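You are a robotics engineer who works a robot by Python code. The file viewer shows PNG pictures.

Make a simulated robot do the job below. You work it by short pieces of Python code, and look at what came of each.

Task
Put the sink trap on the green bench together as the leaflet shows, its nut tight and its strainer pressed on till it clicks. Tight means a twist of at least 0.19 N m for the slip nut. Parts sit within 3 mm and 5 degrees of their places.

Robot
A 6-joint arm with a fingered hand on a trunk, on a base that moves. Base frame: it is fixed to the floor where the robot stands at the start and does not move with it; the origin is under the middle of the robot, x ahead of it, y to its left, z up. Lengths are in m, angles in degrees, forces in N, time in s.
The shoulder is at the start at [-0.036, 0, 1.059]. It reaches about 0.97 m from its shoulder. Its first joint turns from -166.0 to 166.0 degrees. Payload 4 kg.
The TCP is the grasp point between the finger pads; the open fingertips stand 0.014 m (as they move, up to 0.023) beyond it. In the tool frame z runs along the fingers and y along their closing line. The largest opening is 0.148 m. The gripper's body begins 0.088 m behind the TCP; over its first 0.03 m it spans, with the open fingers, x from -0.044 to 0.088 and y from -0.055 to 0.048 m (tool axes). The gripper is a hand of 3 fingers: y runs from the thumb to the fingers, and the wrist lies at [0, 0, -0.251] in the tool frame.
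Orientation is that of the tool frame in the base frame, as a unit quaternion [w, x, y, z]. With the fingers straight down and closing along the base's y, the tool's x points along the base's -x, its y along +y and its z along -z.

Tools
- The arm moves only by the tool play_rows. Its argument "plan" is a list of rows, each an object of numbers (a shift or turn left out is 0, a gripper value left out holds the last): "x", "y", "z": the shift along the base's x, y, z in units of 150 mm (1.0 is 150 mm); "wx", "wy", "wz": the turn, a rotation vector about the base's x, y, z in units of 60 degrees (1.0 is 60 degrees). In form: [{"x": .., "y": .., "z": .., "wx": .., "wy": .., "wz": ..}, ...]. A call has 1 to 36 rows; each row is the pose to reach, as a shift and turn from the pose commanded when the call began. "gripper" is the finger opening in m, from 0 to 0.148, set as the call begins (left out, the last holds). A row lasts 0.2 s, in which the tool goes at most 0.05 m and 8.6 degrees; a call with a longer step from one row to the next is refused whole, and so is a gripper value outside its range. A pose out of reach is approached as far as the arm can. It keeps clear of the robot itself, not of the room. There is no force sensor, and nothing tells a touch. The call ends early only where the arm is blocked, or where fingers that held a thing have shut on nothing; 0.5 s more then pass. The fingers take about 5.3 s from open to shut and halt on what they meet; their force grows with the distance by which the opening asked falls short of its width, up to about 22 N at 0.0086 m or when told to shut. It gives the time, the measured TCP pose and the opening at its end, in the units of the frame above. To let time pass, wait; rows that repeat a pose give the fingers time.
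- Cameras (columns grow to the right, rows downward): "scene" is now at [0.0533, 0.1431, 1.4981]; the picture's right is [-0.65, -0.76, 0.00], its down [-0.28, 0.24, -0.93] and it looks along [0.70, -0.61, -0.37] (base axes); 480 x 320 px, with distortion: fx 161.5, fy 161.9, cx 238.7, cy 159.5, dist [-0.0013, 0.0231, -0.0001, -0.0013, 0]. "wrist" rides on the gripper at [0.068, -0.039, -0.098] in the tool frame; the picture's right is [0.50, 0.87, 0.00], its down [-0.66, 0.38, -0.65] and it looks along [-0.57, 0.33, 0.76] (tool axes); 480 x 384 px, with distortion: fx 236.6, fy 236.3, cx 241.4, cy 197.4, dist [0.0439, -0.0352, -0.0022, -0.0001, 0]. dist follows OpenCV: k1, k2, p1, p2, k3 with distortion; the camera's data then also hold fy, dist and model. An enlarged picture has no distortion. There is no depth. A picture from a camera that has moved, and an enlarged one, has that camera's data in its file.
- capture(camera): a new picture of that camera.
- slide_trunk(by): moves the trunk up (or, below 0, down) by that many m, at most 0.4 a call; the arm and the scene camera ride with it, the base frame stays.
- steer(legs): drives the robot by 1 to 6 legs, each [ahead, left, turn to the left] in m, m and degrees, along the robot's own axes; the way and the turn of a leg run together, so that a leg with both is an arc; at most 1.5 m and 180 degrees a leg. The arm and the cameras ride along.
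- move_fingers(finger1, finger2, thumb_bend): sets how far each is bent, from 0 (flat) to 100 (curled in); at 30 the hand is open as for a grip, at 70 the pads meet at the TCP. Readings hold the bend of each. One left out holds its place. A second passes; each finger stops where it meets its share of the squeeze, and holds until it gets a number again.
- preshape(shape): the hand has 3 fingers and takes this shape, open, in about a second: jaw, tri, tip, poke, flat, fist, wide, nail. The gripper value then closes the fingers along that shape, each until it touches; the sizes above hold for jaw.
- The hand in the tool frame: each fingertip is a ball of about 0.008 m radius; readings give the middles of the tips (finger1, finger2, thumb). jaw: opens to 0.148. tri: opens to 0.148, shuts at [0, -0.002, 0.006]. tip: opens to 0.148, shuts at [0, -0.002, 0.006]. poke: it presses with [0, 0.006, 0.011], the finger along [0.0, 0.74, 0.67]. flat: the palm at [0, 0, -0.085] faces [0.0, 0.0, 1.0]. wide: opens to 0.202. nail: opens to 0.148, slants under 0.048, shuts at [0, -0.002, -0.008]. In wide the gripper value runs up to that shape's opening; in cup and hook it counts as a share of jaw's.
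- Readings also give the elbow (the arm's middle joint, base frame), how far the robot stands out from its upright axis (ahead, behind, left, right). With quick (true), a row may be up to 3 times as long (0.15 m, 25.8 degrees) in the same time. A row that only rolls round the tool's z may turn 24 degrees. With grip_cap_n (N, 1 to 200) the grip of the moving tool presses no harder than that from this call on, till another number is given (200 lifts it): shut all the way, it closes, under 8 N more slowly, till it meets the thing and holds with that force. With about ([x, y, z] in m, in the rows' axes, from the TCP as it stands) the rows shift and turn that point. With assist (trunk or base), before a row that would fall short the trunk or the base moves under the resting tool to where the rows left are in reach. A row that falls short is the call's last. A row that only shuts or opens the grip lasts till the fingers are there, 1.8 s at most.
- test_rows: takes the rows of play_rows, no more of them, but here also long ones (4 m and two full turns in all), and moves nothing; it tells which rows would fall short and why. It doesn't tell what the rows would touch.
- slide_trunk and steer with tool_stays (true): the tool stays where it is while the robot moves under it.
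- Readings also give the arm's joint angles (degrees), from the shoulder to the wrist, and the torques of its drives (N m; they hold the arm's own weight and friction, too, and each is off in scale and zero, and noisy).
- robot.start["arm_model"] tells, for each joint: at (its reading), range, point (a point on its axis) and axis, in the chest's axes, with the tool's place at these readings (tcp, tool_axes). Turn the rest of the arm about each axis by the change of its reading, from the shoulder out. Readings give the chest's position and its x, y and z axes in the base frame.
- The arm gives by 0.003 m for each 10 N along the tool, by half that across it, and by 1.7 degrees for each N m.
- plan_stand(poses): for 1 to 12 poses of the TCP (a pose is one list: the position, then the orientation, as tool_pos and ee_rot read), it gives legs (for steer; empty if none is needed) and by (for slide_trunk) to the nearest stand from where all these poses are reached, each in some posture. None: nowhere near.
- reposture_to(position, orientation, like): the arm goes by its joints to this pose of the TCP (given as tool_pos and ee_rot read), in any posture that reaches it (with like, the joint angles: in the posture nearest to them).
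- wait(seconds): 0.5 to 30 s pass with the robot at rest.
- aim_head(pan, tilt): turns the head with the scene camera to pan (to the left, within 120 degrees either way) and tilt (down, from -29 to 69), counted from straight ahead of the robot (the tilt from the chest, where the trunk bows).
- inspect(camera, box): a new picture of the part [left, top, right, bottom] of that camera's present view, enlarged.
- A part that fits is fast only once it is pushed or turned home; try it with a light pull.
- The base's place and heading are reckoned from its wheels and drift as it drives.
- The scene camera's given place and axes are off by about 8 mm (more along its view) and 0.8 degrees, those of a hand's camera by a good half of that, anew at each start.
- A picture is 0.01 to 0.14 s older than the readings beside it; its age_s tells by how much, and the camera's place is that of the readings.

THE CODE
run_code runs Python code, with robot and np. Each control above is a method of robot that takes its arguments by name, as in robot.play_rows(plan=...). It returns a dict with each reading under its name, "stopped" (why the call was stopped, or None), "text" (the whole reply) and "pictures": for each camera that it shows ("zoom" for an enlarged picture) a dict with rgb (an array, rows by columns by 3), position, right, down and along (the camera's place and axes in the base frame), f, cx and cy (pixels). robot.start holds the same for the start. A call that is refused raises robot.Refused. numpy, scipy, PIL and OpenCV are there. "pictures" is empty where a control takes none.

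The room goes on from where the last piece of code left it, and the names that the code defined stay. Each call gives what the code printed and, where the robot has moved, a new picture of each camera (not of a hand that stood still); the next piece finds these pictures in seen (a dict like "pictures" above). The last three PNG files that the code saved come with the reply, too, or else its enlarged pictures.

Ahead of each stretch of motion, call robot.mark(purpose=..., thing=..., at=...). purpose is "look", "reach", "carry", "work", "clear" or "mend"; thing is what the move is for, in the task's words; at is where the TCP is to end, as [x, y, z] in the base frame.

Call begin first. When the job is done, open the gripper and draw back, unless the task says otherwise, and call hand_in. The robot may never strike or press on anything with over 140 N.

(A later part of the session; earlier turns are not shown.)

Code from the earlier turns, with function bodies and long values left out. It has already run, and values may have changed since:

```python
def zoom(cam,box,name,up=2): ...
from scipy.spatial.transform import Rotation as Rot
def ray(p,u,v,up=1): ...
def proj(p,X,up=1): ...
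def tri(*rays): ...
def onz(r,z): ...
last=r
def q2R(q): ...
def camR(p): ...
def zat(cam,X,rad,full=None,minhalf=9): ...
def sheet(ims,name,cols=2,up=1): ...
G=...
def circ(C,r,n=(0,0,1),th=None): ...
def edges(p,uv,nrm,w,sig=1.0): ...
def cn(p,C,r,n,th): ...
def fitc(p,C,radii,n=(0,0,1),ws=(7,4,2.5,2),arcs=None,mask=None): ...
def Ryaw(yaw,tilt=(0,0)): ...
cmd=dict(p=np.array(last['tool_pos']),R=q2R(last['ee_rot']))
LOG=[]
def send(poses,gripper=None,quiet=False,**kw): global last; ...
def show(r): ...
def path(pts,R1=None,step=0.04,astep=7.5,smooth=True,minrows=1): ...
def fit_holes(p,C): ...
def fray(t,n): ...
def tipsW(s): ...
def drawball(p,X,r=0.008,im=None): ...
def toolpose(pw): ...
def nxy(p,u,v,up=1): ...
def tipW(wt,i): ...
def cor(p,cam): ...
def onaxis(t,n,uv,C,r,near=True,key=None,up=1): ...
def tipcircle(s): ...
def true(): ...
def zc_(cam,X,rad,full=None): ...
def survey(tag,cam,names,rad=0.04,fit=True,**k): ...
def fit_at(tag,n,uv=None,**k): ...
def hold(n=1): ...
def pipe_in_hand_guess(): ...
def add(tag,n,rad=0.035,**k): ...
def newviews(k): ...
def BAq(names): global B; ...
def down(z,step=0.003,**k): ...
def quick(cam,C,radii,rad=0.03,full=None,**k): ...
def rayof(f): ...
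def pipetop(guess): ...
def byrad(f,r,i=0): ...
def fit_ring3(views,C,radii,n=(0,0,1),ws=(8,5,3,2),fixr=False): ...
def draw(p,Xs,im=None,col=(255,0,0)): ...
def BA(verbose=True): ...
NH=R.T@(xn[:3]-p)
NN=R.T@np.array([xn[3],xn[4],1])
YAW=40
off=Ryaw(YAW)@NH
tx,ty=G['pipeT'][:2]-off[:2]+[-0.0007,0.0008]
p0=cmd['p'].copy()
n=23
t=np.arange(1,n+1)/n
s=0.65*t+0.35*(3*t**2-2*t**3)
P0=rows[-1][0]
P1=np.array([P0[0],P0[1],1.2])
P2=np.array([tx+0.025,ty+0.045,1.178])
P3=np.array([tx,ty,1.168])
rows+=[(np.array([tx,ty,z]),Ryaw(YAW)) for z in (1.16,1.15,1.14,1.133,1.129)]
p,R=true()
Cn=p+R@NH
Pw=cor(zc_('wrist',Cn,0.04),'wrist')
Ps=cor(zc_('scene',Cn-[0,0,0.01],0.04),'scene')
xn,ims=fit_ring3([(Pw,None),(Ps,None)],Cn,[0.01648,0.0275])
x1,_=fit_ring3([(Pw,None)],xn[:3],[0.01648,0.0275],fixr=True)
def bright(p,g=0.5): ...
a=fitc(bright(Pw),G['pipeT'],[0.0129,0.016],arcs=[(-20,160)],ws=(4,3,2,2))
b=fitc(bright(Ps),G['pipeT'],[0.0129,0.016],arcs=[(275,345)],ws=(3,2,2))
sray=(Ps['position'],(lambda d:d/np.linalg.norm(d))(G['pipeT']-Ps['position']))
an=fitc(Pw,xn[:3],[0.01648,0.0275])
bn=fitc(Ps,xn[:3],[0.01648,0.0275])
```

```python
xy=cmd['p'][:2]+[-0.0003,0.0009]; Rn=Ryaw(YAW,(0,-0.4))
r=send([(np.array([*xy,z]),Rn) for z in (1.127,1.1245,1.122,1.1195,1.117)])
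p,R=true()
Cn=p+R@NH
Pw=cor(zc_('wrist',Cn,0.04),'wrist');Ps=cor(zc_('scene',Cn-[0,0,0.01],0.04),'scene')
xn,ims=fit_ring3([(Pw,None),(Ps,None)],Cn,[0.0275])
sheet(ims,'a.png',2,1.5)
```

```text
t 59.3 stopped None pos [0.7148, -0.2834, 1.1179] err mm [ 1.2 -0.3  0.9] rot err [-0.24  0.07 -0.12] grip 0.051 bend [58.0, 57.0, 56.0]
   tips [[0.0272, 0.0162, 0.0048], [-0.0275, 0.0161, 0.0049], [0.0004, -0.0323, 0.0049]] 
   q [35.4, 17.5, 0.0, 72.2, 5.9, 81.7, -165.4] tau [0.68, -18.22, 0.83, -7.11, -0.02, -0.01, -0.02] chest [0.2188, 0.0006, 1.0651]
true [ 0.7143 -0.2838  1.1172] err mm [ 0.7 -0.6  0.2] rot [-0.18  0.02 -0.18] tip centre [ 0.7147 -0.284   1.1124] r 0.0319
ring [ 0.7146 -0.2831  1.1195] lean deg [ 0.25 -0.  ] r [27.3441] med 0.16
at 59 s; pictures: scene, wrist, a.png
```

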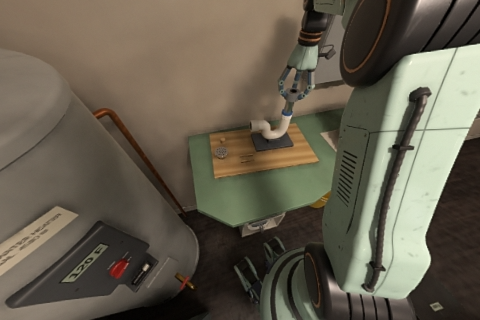

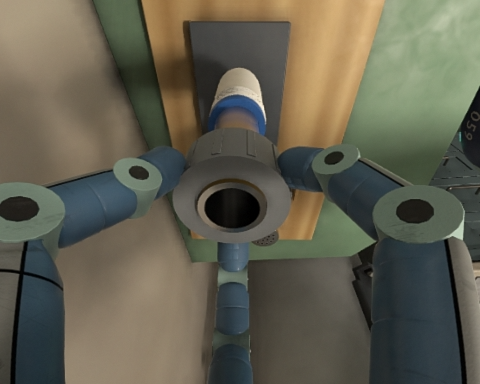

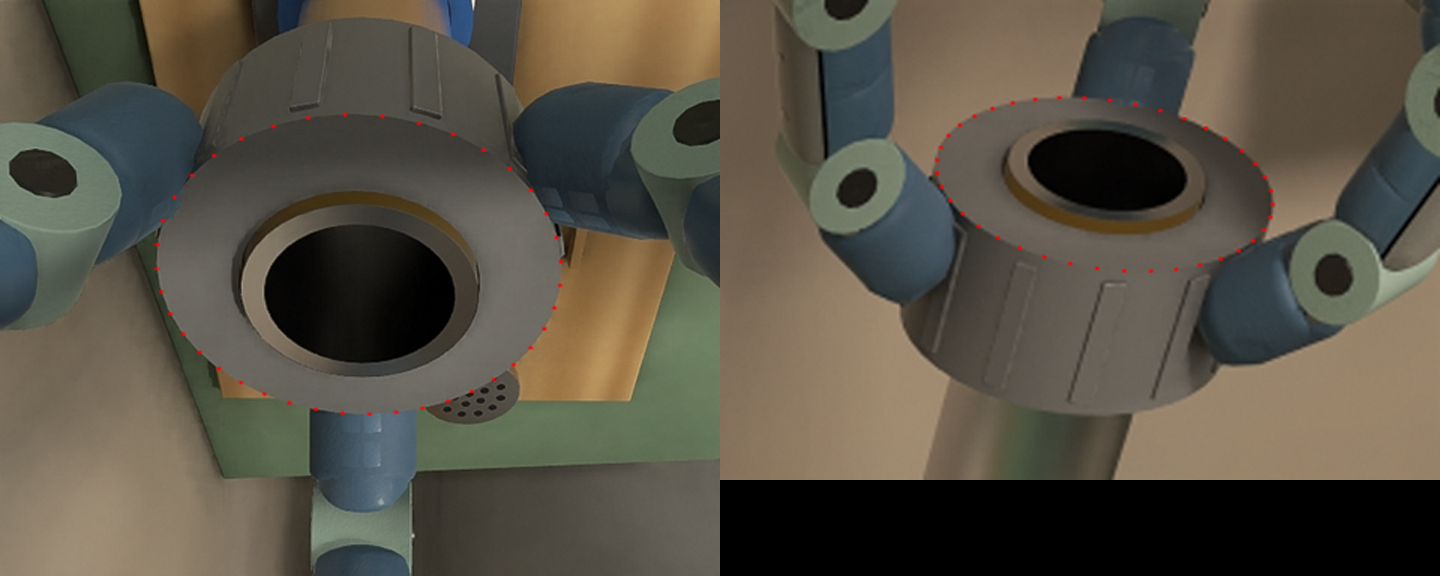

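```python
xy=cmd['p'][:2]+[0.0003,0.0002]
r=send([(np.array([*xy,z]),Rn) for z in (1.111,1.1,1.087,1.075,1.066,1.0605)])
def nutarcs(az): return [(az-45,az+45)]
def nutpose(yaw,show_=True,rad=0.045):
    global Pw,Ps
    p,R=true(); Cn=p+R@NH
    Pw=cor(zc_('wrist',Cn,rad),'wrist');Ps=cor(zc_('scene',[0.7146,-0.2836,1.03],0.04),'scene')
    x,ims=fit_ring3([(Pw,[(210+yaw-130,210+yaw+130)]),(Ps,[(0,260)])],Cn,[0.0275],ws=(6,4,3,2))
    if show_: sheet(ims,'a.png',2,1.5)
    return x
xn=nutpose(YAW)
xb,ims=fit_ring3([(Pw,[(215,285)]),(Ps,[(50,210)])],xn[:3]-[0,0,0.026],[0.0275],fixr=True,ws=(4,3,2))
b=fitc(Ps,G['trap'],[0.0212],arcs=[(50,210)],ws=(4,3,2)); print(b['C'],b['r'])
sheet(ims+[b['im']],'b.png',2,1.5)
```

```text
t 60.9 stopped None pos [0.7148, -0.2827, 1.0618] err mm [0.9 0.2 1.3] rot err [-0.24  0.07 -0.12] grip 0.051 bend [58.0, 57.0, 56.0]
   tips [[0.0272, 0.0162, 0.0048], [-0.0275, 0.0161, 0.0049], [0.0004, -0.0323, 0.0049]] 
   q [34.7, 18.4, 0.0, 79.9, 6.0, 73.0, -165.6] tau [0.99, -18.42, 0.97, -7.1, -0.07, -0.03, -0.02] chest [0.2188, 0.0006, 1.0651]
true [ 0.7144 -0.2833  1.0615] err mm [ 0.5 -0.4  1. ] rot [-0.21  0.06 -0.01] tip centre [ 0.7148 -0.2836  1.0566] r 0.0319
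ring [ 0.7147 -0.2827  1.0637] lean deg [0.31 0.11] r [27.3759] med 0.23
ring [ 0.7146 -0.2826  1.0379] lean deg [0.04 0.15] r [27.5] med 0.16
[ 0.7151 -0.2838  1.0261] [0.0213]
at 61 s; pictures: scene, wrist, a.png, b.png
```

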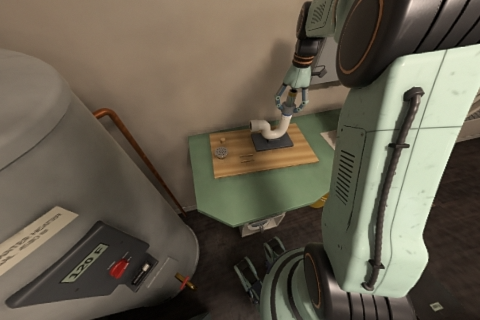

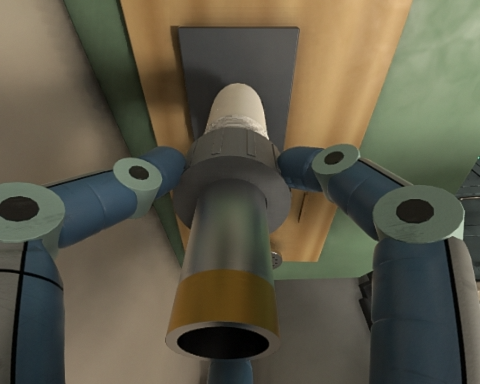

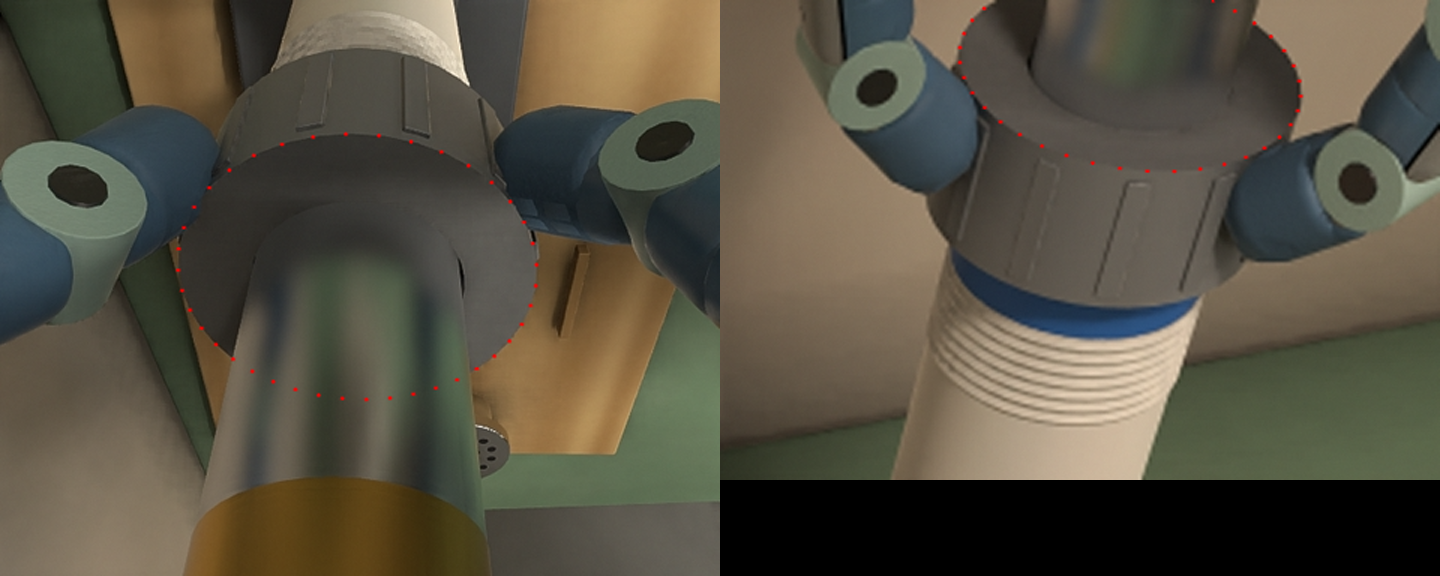

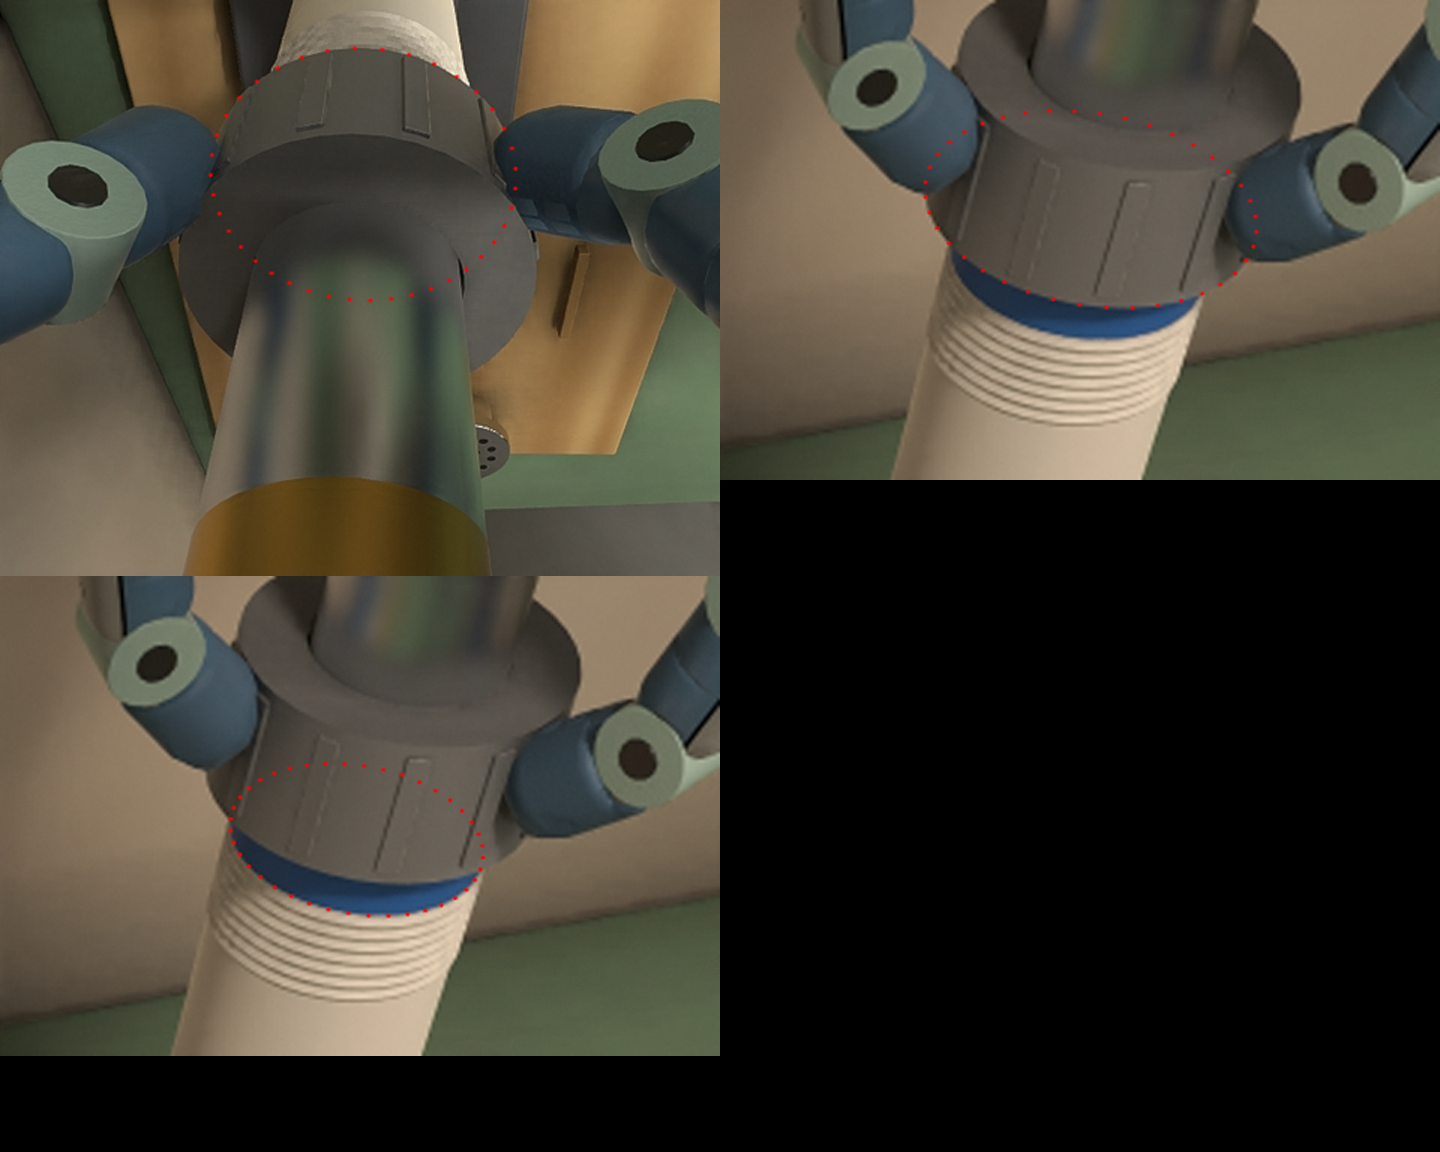

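```python
xy=cmd['p'][:2]+[0.0002,-0.0009]
r=send([(np.array([*xy,z]),Rn) for z in (1.059,1.0565,1.054,1.051,1.048,1.0455)])
xn=nutpose(YAW)
```

```text
t 62.4 stopped None pos [0.7146, -0.284, 1.0465] err mm [ 0.5 -0.2  1. ] rot err [-0.24  0.07 -0.12] grip 0.051 bend [58.0, 57.0, 56.0]
   tips [[0.0272, 0.0162, 0.0048], [-0.0275, 0.0161, 0.0049], [0.0004, -0.0323, 0.0049]] 
   q [34.7, 19.0, 0.0, 81.5, 6.0, 70.9, -165.8] tau [1.01, -19.16, 0.71, -7.16, -0.19, -0.33, -0.01] chest [0.2187, 0.0007, 1.0651]
true [ 0.7152 -0.2856  1.0461] err mm [ 1.1 -1.7  0.6] rot [-0.21  0.03 -0.06] tip centre [ 0.7156 -0.2858  1.0412] r 0.0319
ring [ 0.7155 -0.2847  1.048 ] lean deg [0.05 0.32] r [27.4233] med 0.27
at 62 s; pictures: scene, wrist, a.png
```

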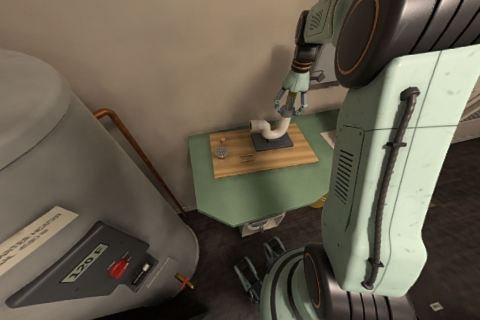

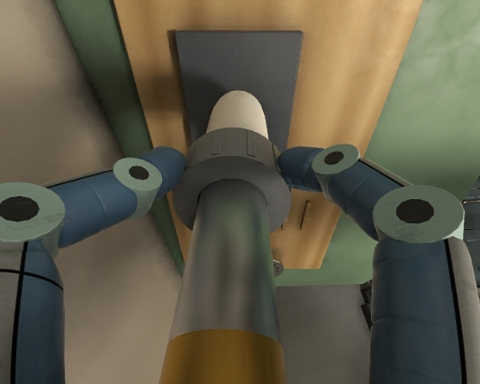

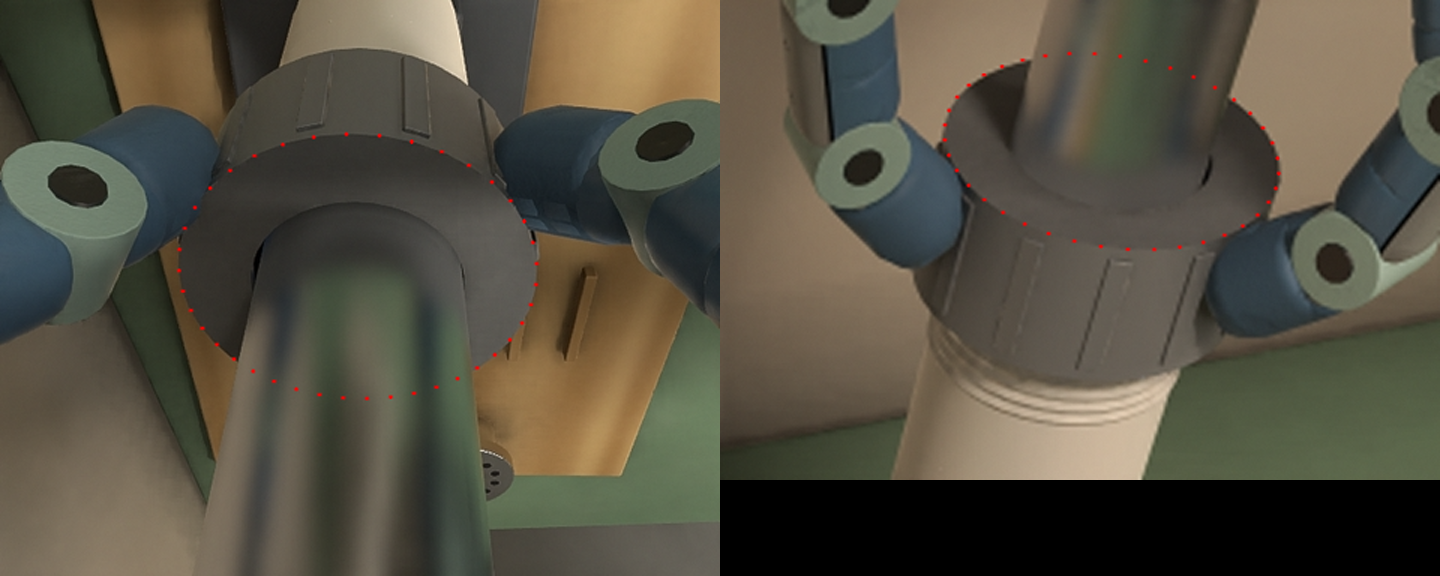

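```python
xy=cmd['p'][:2]+[-0.0002,0.0004]
r=send([(np.array([*xy,z]),Rn) for z in (1.0435,1.0418,1.0403)])
xn=nutpose(YAW)
```

```text
t 63.3 stopped None pos [0.7144, -0.2836, 1.0442] err mm [ 0.5 -0.2  3.9] rot err [-0.42 -0.12 -0.12] grip 0.0514 bend [58.0, 57.0, 56.0]
   tips [[0.0278, 0.0161, 0.0053], [-0.0275, 0.0161, 0.0049], [-0.0002, -0.0308, 0.0054]] 
   q [34.6, 19.0, 0.0, 82.0, 6.0, 70.2, -165.8] tau [-0.07, -12.81, 0.76, -5.0, -0.13, -0.54, 0.02] chest [0.2182, 0.0009, 1.0641]
true [ 0.7126 -0.2839  1.0436] err mm [-1.4 -0.4  3.3] rot [-0.4  -0.09 -0.03] tip centre [ 0.712  -0.2834  1.0384] r 0.0316
ring [ 0.7133 -0.2823  1.0452] lean deg [0.11 0.36] r [27.7043] med 0.25
at 63 s; pictures: scene, wrist, a.png
```

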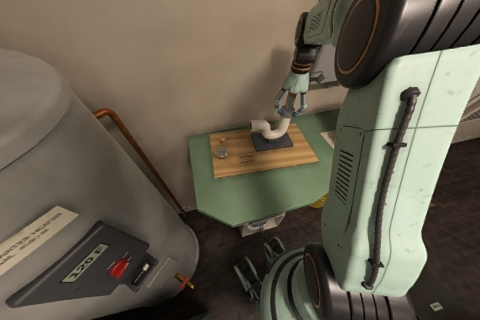

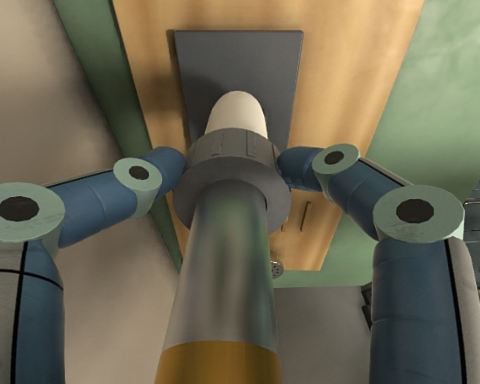

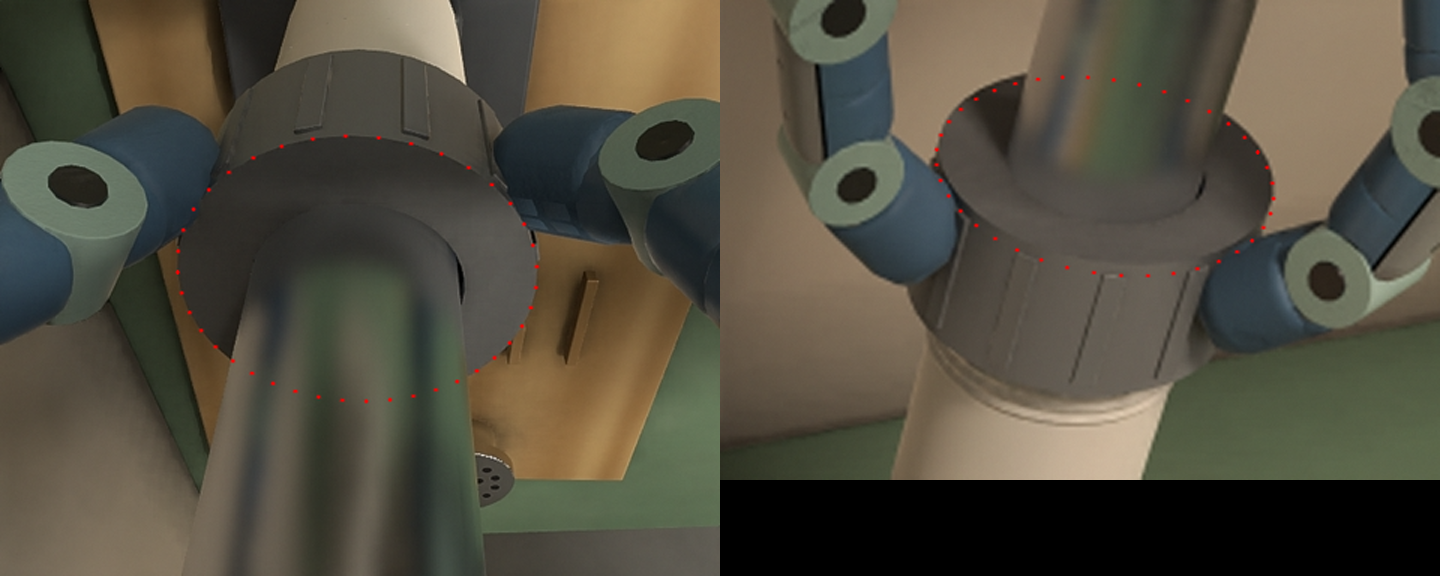

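```python
robot.mark(purpose='work',thing='slip nut',at=[0.7143,-0.2832,1.036])
AX=np.array([0.7145,-0.2831]); TILT=(0.15,-0.05)
state=dict(yaw=YAW,off=np.array([-0.0007,0.0003,0]))
def screw_rows(dyaw,z1,astep):
    n=int(np.ceil(abs(dyaw)/astep)); y0=state['yaw']; z0=cmd['p'][2]; rows=[]
    for i in range(1,n+1):
        R=Ryaw(y0+dyaw*i/n,TILT); o=R@state['off']
        rows.append((np.array([AX[0]-o[0],AX[1]-o[1],z0+(z1-z0)*i/n]),R))
    return rows
def screw(dyaw,z1,astep=15,lead=None,**k):
    try:
        rows=screw_rows(dyaw,z1,astep)
        if lead: rows=screw_rows(lead,cmd['p'][2],8)+rows
        r=send(rows,**k)
    except robot.Refused as e:
        print('refused:',e); r=send(screw_rows(dyaw,z1,8.3),**k)
    state['yaw']+=dyaw
    return r
r=screw(-120,1.0405,12,lead=-4)
xn=nutpose(state['yaw'])
```

```text
t 65.9 stopped None pos [0.713, -0.2836, 1.0426] err mm [-1.1 -1.1  2.1] rot err [-0.09  0.3   0.23] grip 0.0517 bend [58.0, 57.0, 56.0]
   tips [[0.0278, 0.0161, 0.0053], [-0.0275, 0.0161, 0.0049], [-0.0002, -0.0317, 0.0053]] 
   q [34.5, 19.3, 0.0, 81.5, 5.9, 71.1, -45.9] tau [0.72, -16.6, 0.68, -5.24, 0.02, -0.03, 0.1] chest [0.2186, 0.0007, 1.0641]
true [ 0.7121 -0.2842  1.0434] err mm [-2.  -1.8  2.9] rot [-0.17  0.3   0.14] tip centre [ 0.7123 -0.2841  1.0382] r 0.0319
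ring [ 0.7136 -0.2862  1.0442] lean deg [ 0.28 -0.11] r [27.9529] med 0.18
at 66 s; pictures: scene, wrist, a.png
```

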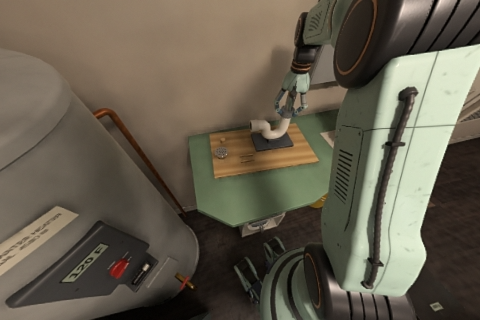

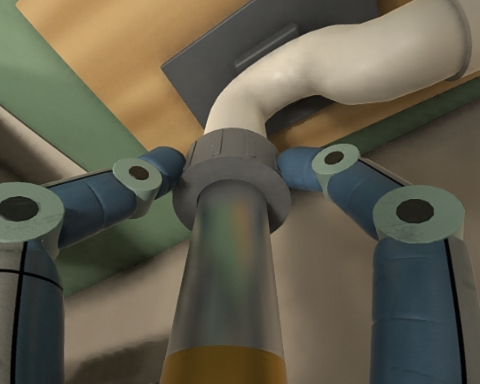

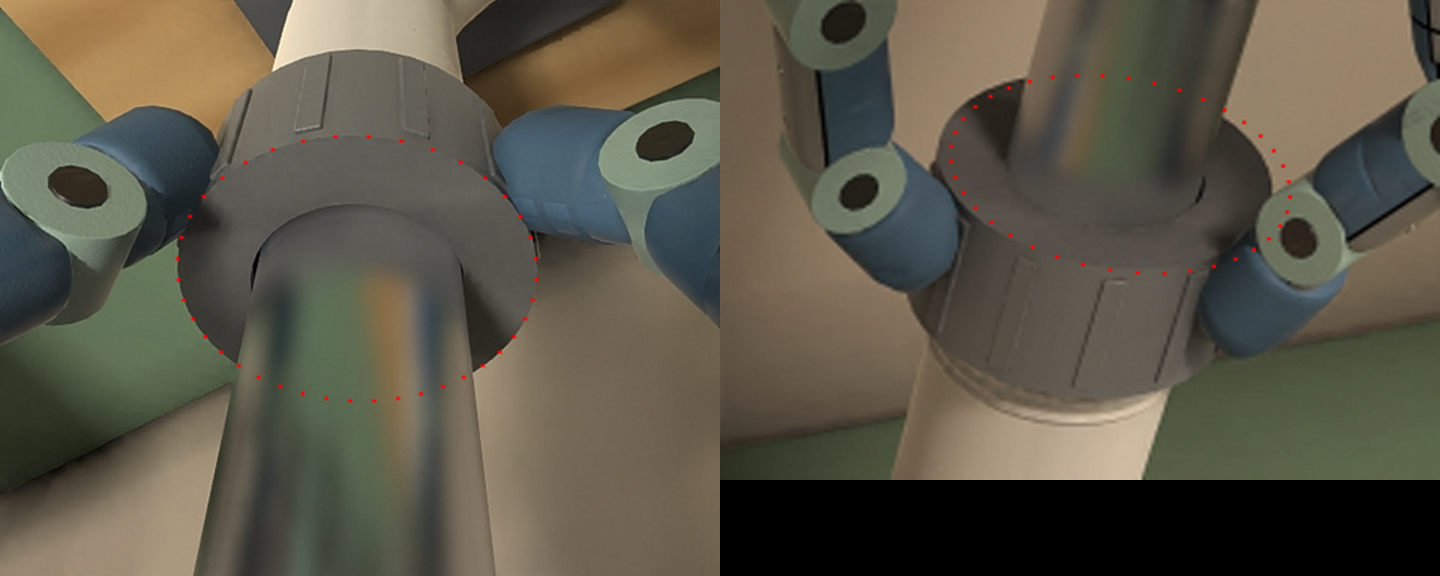

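```python
TA=np.array([0.7146,-0.2836,1.0])
def nutz(zg,P=None):
    P=cor(zc_('scene',[0.7146,-0.2836,1.03],0.04),'scene') if P is None else P
    f=fitc(P,[*TA[:2],zg-0.026],[0.0275],arcs=[(75,190)],ws=(8,4,2,2))
    th=np.radians(np.arange(95,170,2.)); out=[]
    for z0,rr in ((zg-0.026,0.0275),(1.0086,0.0215)):
        z=z0
        for w in ((8,3,2) if rr>0.025 else (2,1.5)):
            uv,nr=cn(P,[*TA[:2],z],rr,(0,0,1),th); e,ok=edges(P,uv,nr,w)
            uv2,_=cn(P,[*TA[:2],z+0.001],rr,(0,0,1),th)
            z+=0.001*np.median((((e-uv)*nr).sum(1)/((uv2-uv)*nr).sum(1))[ok])
        out.append(z)
    print('nut top',round(out[0]+0.026,4),'thread end',round(out[1],4))
    return out[0]+0.026,draw(P,np.r_[circ([*TA[:2],out[0]],0.0275,th=th[::3]),circ([*TA[:2],out[1]],0.0215,th=th[::3])])
PC=np.array([[0.8115,-0.1813,0.8828],[0.7099,-0.1438,0.8828]])
def plate():
    P=cor(zc_('scene',[0.73,-0.24,0.9],0.085),'scene'); return draw(P,PC)
nz,im0=nutz(1.0445,Ps); pl0=plate()
r=screw(-105,1.0398,15)
nz,im1=nutz(nz-0.0008)
if abs(last['joint torques'][6])<0.2:
    r=screw(-105,1.0389,15)
    nz,im2=nutz(nz-0.0008)
    sheet([im0,im1,im2,pl0,plate()],'a.png',3)
```

```text
nut top 1.0441 thread end 1.0086
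t 67.8 stopped None pos [0.7149, -0.2829, 1.0422] err mm [-0.3 -0.   2.4] rot err [0.08 0.04 0.19] grip 0.0517 bend [58.0, 57.0, 56.0]
   tips [[0.0265, 0.0167, 0.0049], [-0.03, 0.0156, 0.0046], [-0.0002, -0.0317, 0.0053]] 
   q [34.6, 19.5, 0.0, 81.4, 6.2, 71.0, 58.9] tau [0.55, -16.25, 0.91, -5.38, 0.09, -0.08, 0.05] chest [0.2184, 0.0007, 1.064]
nut top 1.0423 thread end 1.0087
t 69.6 stopped None pos [0.7145, -0.2837, 1.0413] err mm [-0.   0.2  2.4] rot err [-0.02 -0.14  0.21] grip 0.0517 bend [58.0, 57.0, 56.0]
   tips [[0.0265, 0.0167, 0.0049], [-0.0285, 0.0158, 0.0052], [0.0, -0.0316, 0.0048]] 
   q [34.7, 19.5, 0.0, 81.6, 6.3, 70.7, 163.9] tau [0.41, -16.28, 0.91, -5.99, 0.06, -0.39, 0.07] chest [0.2182, 0.0009, 1.064]
nut top 1.0421 thread end 1.0087
at 70 s; pictures: scene, wrist, a.png
```

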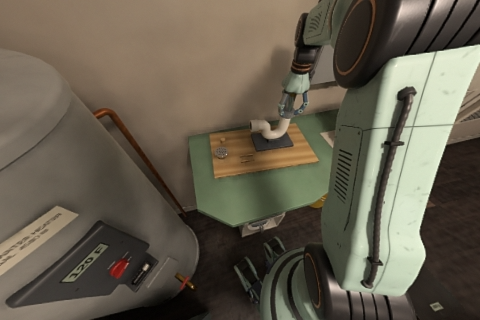

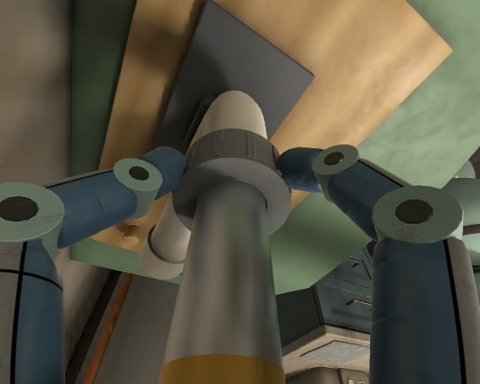

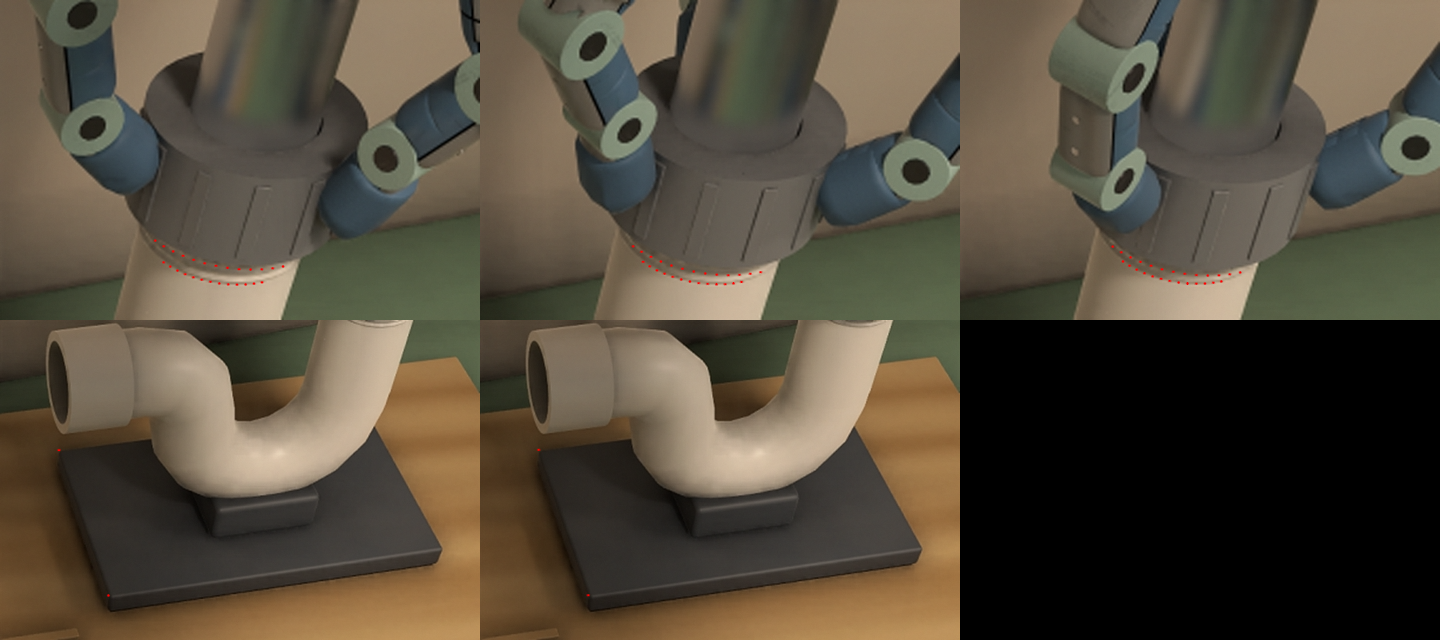

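```python
def send(poses,gripper=None,quiet=False,**kw):
    global last
    plan=[]; wp=np.zeros(3)
    for p,R in poses:
        d=(np.array(p)-cmd['p'])/0.15; w=np.degrees(Rot.from_matrix(R@cmd['R'].T).as_rotvec())
        a=np.linalg.norm(w)
        if a>1e-6:
            w2=w*(a-360)/a
            if np.linalg.norm(w2-wp)<np.linalg.norm(w-wp): w=w2
        wp=w; w=w/60
        plan.append(dict(x=float(d[0]),y=float(d[1]),z=float(d[2]),wx=float(w[0]),wy=float(w[1]),wz=float(w[2])))
    if kw.pop('test',False): return robot.test_rows(plan=plan)['text']
    if gripper is not None: kw['gripper']=gripper
    r=robot.play_rows(plan=plan,**kw); last=r
    cmd['p']=np.array(poses[-1][0],float); cmd['R']=poses[-1][1]
    LOG.append((cmd['p'].copy(),cmd['R'].copy(),{k:v for k,v in r.items() if k not in('pictures',)}))
    if not quiet: show(r)
    return r
state['off']=np.array([-0.0005,0.0001,0])
print(send(screw_rows(330,1.0408,22.5),test=True))
r=send(hold(1),gripper=0.066)
if last['grip_width']>0.062:
    r=screw(330,1.0408,22.5)
    nz,im1=nutz(nz)
    p,R=true()
    Pw=cor(zc_('wrist',[*TA[:2],nz],0.045),'wrist')
    x1,ims=fit_ring3([(Pw,[(120,380)])],[*TA[:2],nz],[0.0275],fixr=True,ws=(10,6,3,2)); print('nut in tool',R.T@(x1[:3]-p),'base',x1[:3]-p)
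    sheet([im1]+ims,'a.png',2,1.5)
```

```text
every row is in reach
fingertips at the last pose, as now bent (base frame): [[0.683, -0.289, 1.037], [0.726, -0.253, 1.037], [0.734, -0.307, 1.037]]
t 70.6 stopped None pos [0.7155, -0.2828, 1.0401] err mm [1.  1.1 1.2] rot err [ 0.05 -0.23  0.05] grip 0.0667 bend [52.0, 52.0, 52.0]
   tips [[0.0354, 0.0211, 0.0052], [-0.0361, 0.021, 0.0065], [0.0002, -0.0406, 0.0063]] 
   q [34.7, 19.5, 0.0, 81.7, 6.3, 70.5, 163.9] tau [0.82, -19.32, 0.92, -6.77, -0.02, 0.03, -0.03] chest [0.2186, 0.0006, 1.064]
t 74.1 stopped None pos [0.7141, -0.2833, 1.0423] err mm [-0.1  0.2  1.5] rot err [-0.26  0.01  0.49] grip 0.0658 bend [52.0, 52.0, 52.0]
   tips [[0.0362, 0.0208, 0.0067], [-0.0361, 0.021, 0.0065], [0.0002, -0.0406, 0.0063]] 
   q [34.5, 19.2, 0.0, 82.0, 6.0, 70.4, -166.2] tau [0.5, -17.63, 0.72, -7.22, -0.12, 0.03, 0.01] chest [0.2185, 0.0007, 1.064]
nut top 1.0423 thread end 1.0089
true [ 0.7135 -0.2841  1.041 ] err mm [-0.6 -0.6  0.2] rot [-0.35 -0.08  0.48] tip centre [ 0.7131 -0.2835  1.0345] r 0.0414
ring [ 0.7137 -0.2837  1.0435] lean deg [0.22 0.39] r [27.5] med 0.16
nut in tool [-0.0003  0.0002 -0.0025] base [0.0001 0.0004 0.0025]
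at 74 s; pictures: scene, wrist, a.png
```

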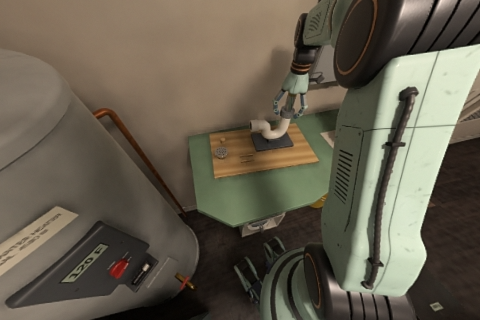

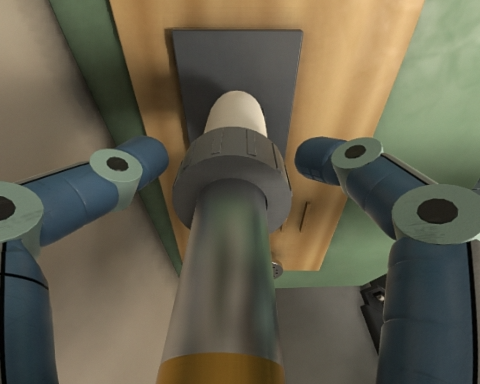

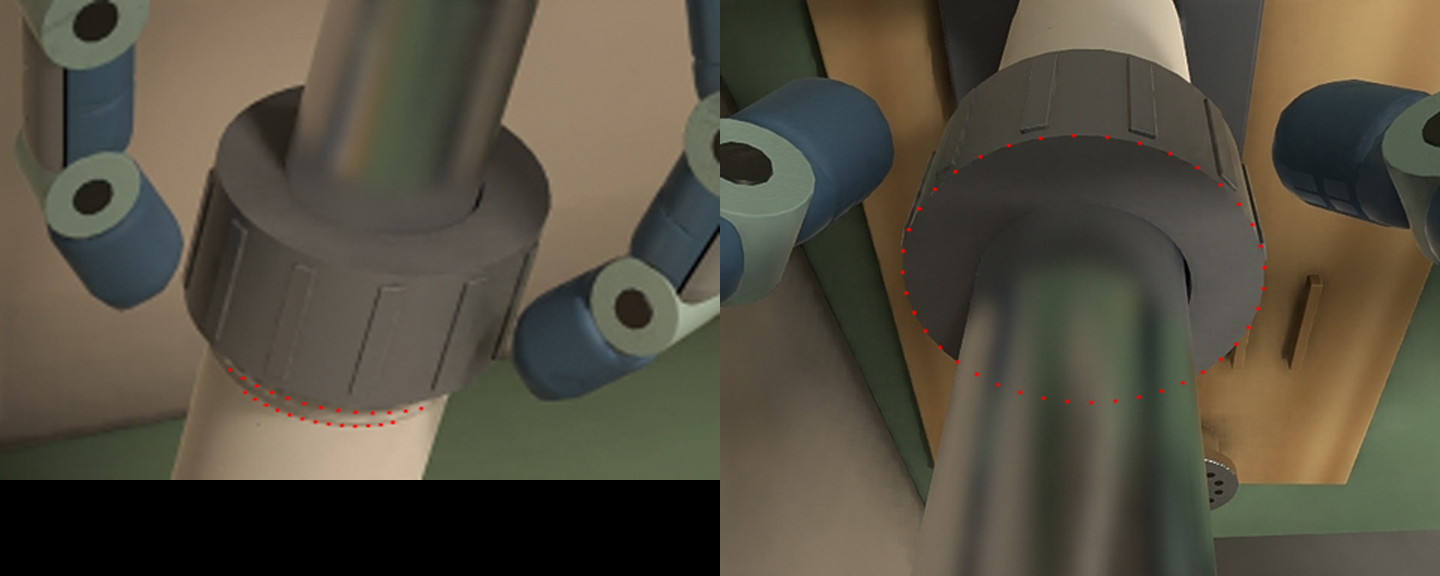

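```python
def twist():
    p,R=toolpose(robot.capture(camera='wrist')['pictures']['wrist'])
    a=np.degrees(Rot.from_matrix(R@cmd['R'].T).as_rotvec())[2]; b=np.degrees(Rot.from_matrix(q2R(last['ee_rot'])@cmd['R'].T).as_rotvec())[2]
    print('   yaw',state['yaw'],'lag deg',round(a,2),round(b,2),'tau7',last['joint torques'][6],'true z',round(p[2],4))
    return (a+b)/2,last['joint torques'][6]
r=send(hold(1),gripper=0.0)
ims=[]; z=1.0400
for d in (110,55,55,55,55):
    z-=0.003*d/360
    r=screw(-d,z,14); lag,tq=twist(); nz,im=nutz(nz-0.003*d/360); ims.append(im)
    if tq>0.17 or lag>0.55 or r['stopped']: break
sheet(ims+[plate()],'a.png',3)
```

```text
t 75.7 stopped None pos [0.715, -0.282, 1.0412] err mm [0.8 1.5 0.4] rot err [-0.19  0.16 -0.01] grip 0.0487 bend [57.0, 57.0, 57.0]
   tips [[0.0278, 0.0166, 0.0063], [-0.028, 0.0158, 0.0063], [0.0003, -0.0325, 0.0047]] 
   q [34.5, 19.3, 0.0, 82.0, 6.0, 70.5, -165.8] tau [1.18, -20.22, 0.71, -6.86, 0.02, 0.56, -0.04] chest [0.2174, 0.0015, 1.0655]
t 77.7 stopped None pos [0.7148, -0.2841, 1.0399] err mm [ 0.6 -1.4  0.8] rot err [-0.24  0.12 -0.05] grip 0.049 bend [57.0, 57.0, 57.0]
   tips [[0.0278, 0.0166, 0.0063], [-0.028, 0.0158, 0.0063], [0.0003, -0.0325, 0.0047]] 
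   q [34.5, 19.4, 0.0, 82.0, 6.0, 70.4, -55.7] tau [1.1, -18.51, 1.13, -7.74, 0.04, 0.1, -0.03] chest [0.2172, 0.0017, 1.0655]
   yaw -70 lag deg -0.04 -0.05 tau7 -0.03 true z 1.0405
nut top 1.0396 thread end 1.0089
t 78.8 stopped None pos [0.7148, -0.2838, 1.0397] err mm [ 0.1 -1.2  1.1] rot err [-0.05  0.1   0.18] grip 0.049 bend [57.0, 57.0, 57.0]
   tips [[0.0278, 0.0166, 0.0063], [-0.028, 0.0158, 0.0063], [0.0002, -0.0309, 0.0055]] 
   q [34.5, 19.4, 0.0, 82.0, 6.1, 70.5, -0.9] tau [0.95, -20.28, 0.94, -8.29, 0.14, -0.05, 0.03] chest [0.2173, 0.0016, 1.0654]
   yaw -125 lag deg 0.07 0.18 tau7 0.03 true z 1.0397
nut top 1.0397 thread end 1.009
t 80.0 stopped None pos [0.715, -0.2826, 1.0387] err mm [0.  0.4 0.5] rot err [-0.04  0.05  0.  ] grip 0.049 bend [57.0, 57.0, 57.0]
   tips [[0.0278, 0.0166, 0.0063], [-0.028, 0.0158, 0.0063], [0.0002, -0.0309, 0.0055]] 
   q [34.5, 19.3, 0.0, 82.2, 6.1, 70.2, 54.2] tau [0.73, -19.41, 0.78, -7.2, -0.07, -0.14, -0.01] chest [0.2172, 0.0017, 1.0655]
   yaw -180 lag deg -0.05 0.0 tau7 -0.01 true z 1.0391
nut top 1.0398 thread end 1.009
t 81.1 stopped None pos [0.7153, -0.2827, 1.0383] err mm [0.4 0.8 0.6] rot err [-0.2  -0.05 -0.28] grip 0.049 bend [57.0, 57.0, 57.0]
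   tips [[0.0278, 0.0166, 0.0063], [-0.028, 0.0158, 0.0063], [0.0002, -0.0309, 0.0055]] 
   q [34.5, 19.4, 0.0, 82.2, 6.1, 70.1, 109.4] tau [0.61, -19.46, 0.55, -7.08, -0.14, -0.08, 0.02] chest [0.2172, 0.0017, 1.0655]
   yaw -235 lag deg -0.13 -0.28 tau7 0.02 true z 1.0394
nut top 1.0399 thread end 1.0091
t 82.2 stopped None pos [0.714, -0.2843, 1.0391] err mm [-0.4 -0.7  1.8] rot err [-0.08 -0.04 -0.11] grip 0.049 bend [57.0, 57.0, 57.0]
   tips [[0.0272, 0.0155, 0.0058], [-0.028, 0.0158, 0.0063], [0.0002, -0.0309, 0.0055]] 
   q [34.6, 19.4, 0.0, 82.2, 6.2, 70.1, 164.2] tau [2.53, -17.98, 0.77, -7.32, -0.72, 0.05, -0.03] chest [0.2174, 0.002, 1.0655]
   yaw -290 lag deg -0.08 -0.11 tau7 -0.03 true z 1.039
nut top 1.0398 thread end 1.0091
at 82 s; pictures: scene, wrist, a.png
```

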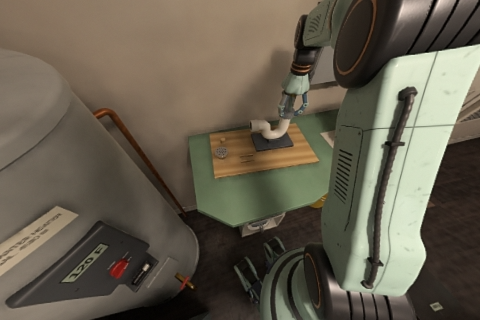

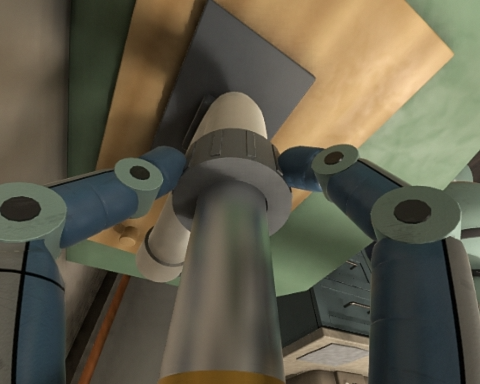

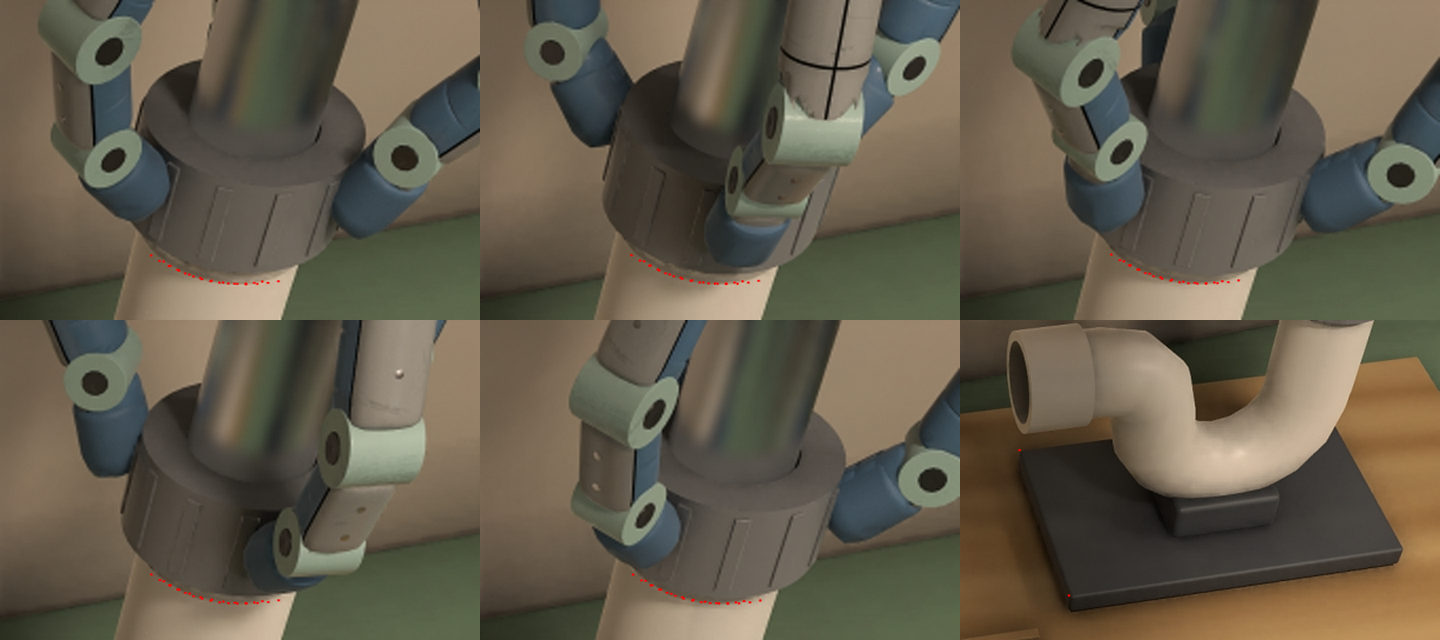

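```python
def nutz(zg,P=None):
    P=cor(zc_('scene',[0.7146,-0.2836,1.03],0.04),'scene') if P is None else P
    th=np.radians(np.r_[np.arange(0,260,2.)]); out=[]
    for z0,rr,th in ((zg,0.0275,th),(1.0088,0.0215,np.radians(np.arange(110,170,2.)))):
        z=z0
        for w in ((7,3,2) if rr>0.025 else (2,1.5)):
            uv,nr=cn(P,[*TA[:2],z],rr,(0,0,1),th); e,ok=edges(P,uv,nr,w)
            uv2,_=cn(P,[*TA[:2],z+0.001],rr,(0,0,1),th); g=((uv2-uv)*nr).sum(1); ok&=abs(g)>0.6*abs(g).max()
            z+=0.001*np.median((((e-uv)*nr).sum(1)/g)[ok])
        out.append(z)
    print('nut top',round(out[0],4),'thread end',round(out[1],4))
    return out[0],draw(P,np.r_[circ([*TA[:2],out[0]],0.0275)[::3],circ([*TA[:2],out[0]-0.026],0.0275,th=np.radians(np.arange(60,200,12.)))])
nutz(1.0445,Ps)
nz,im=nutz(1.0405)
p,R=true()
Pw=cor(zc_('wrist',[*TA[:2],nz],0.045),'wrist')
x1,ims=fit_ring3([(Pw,[(150,410)])],[*TA[:2],nz],[0.0275],fixr=True,ws=(10,6,3,2)); print('nut in tool',R.T@(x1[:3]-p),'base',x1[:3]-p)
sheet([im]+ims,'a.png',2,1.5)
```

```text
nut top 1.0451 thread end 1.0086
nut top 1.0415 thread end 1.009
true [ 0.7144 -0.2844  1.039 ] err mm [-0.  -0.8  1.7] rot [ 0.01 -0.11 -0.08] tip centre [ 0.7141 -0.2837  1.0331] r 0.0315
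ring [ 0.7142 -0.2835  1.0422] lean deg [-0.01 -0.  ] r [27.5] med 0.09
nut in tool [-0.0008  0.0005 -0.0032] base [-0.0002  0.0009  0.0032]
at 82 s; pictures: a.png
```

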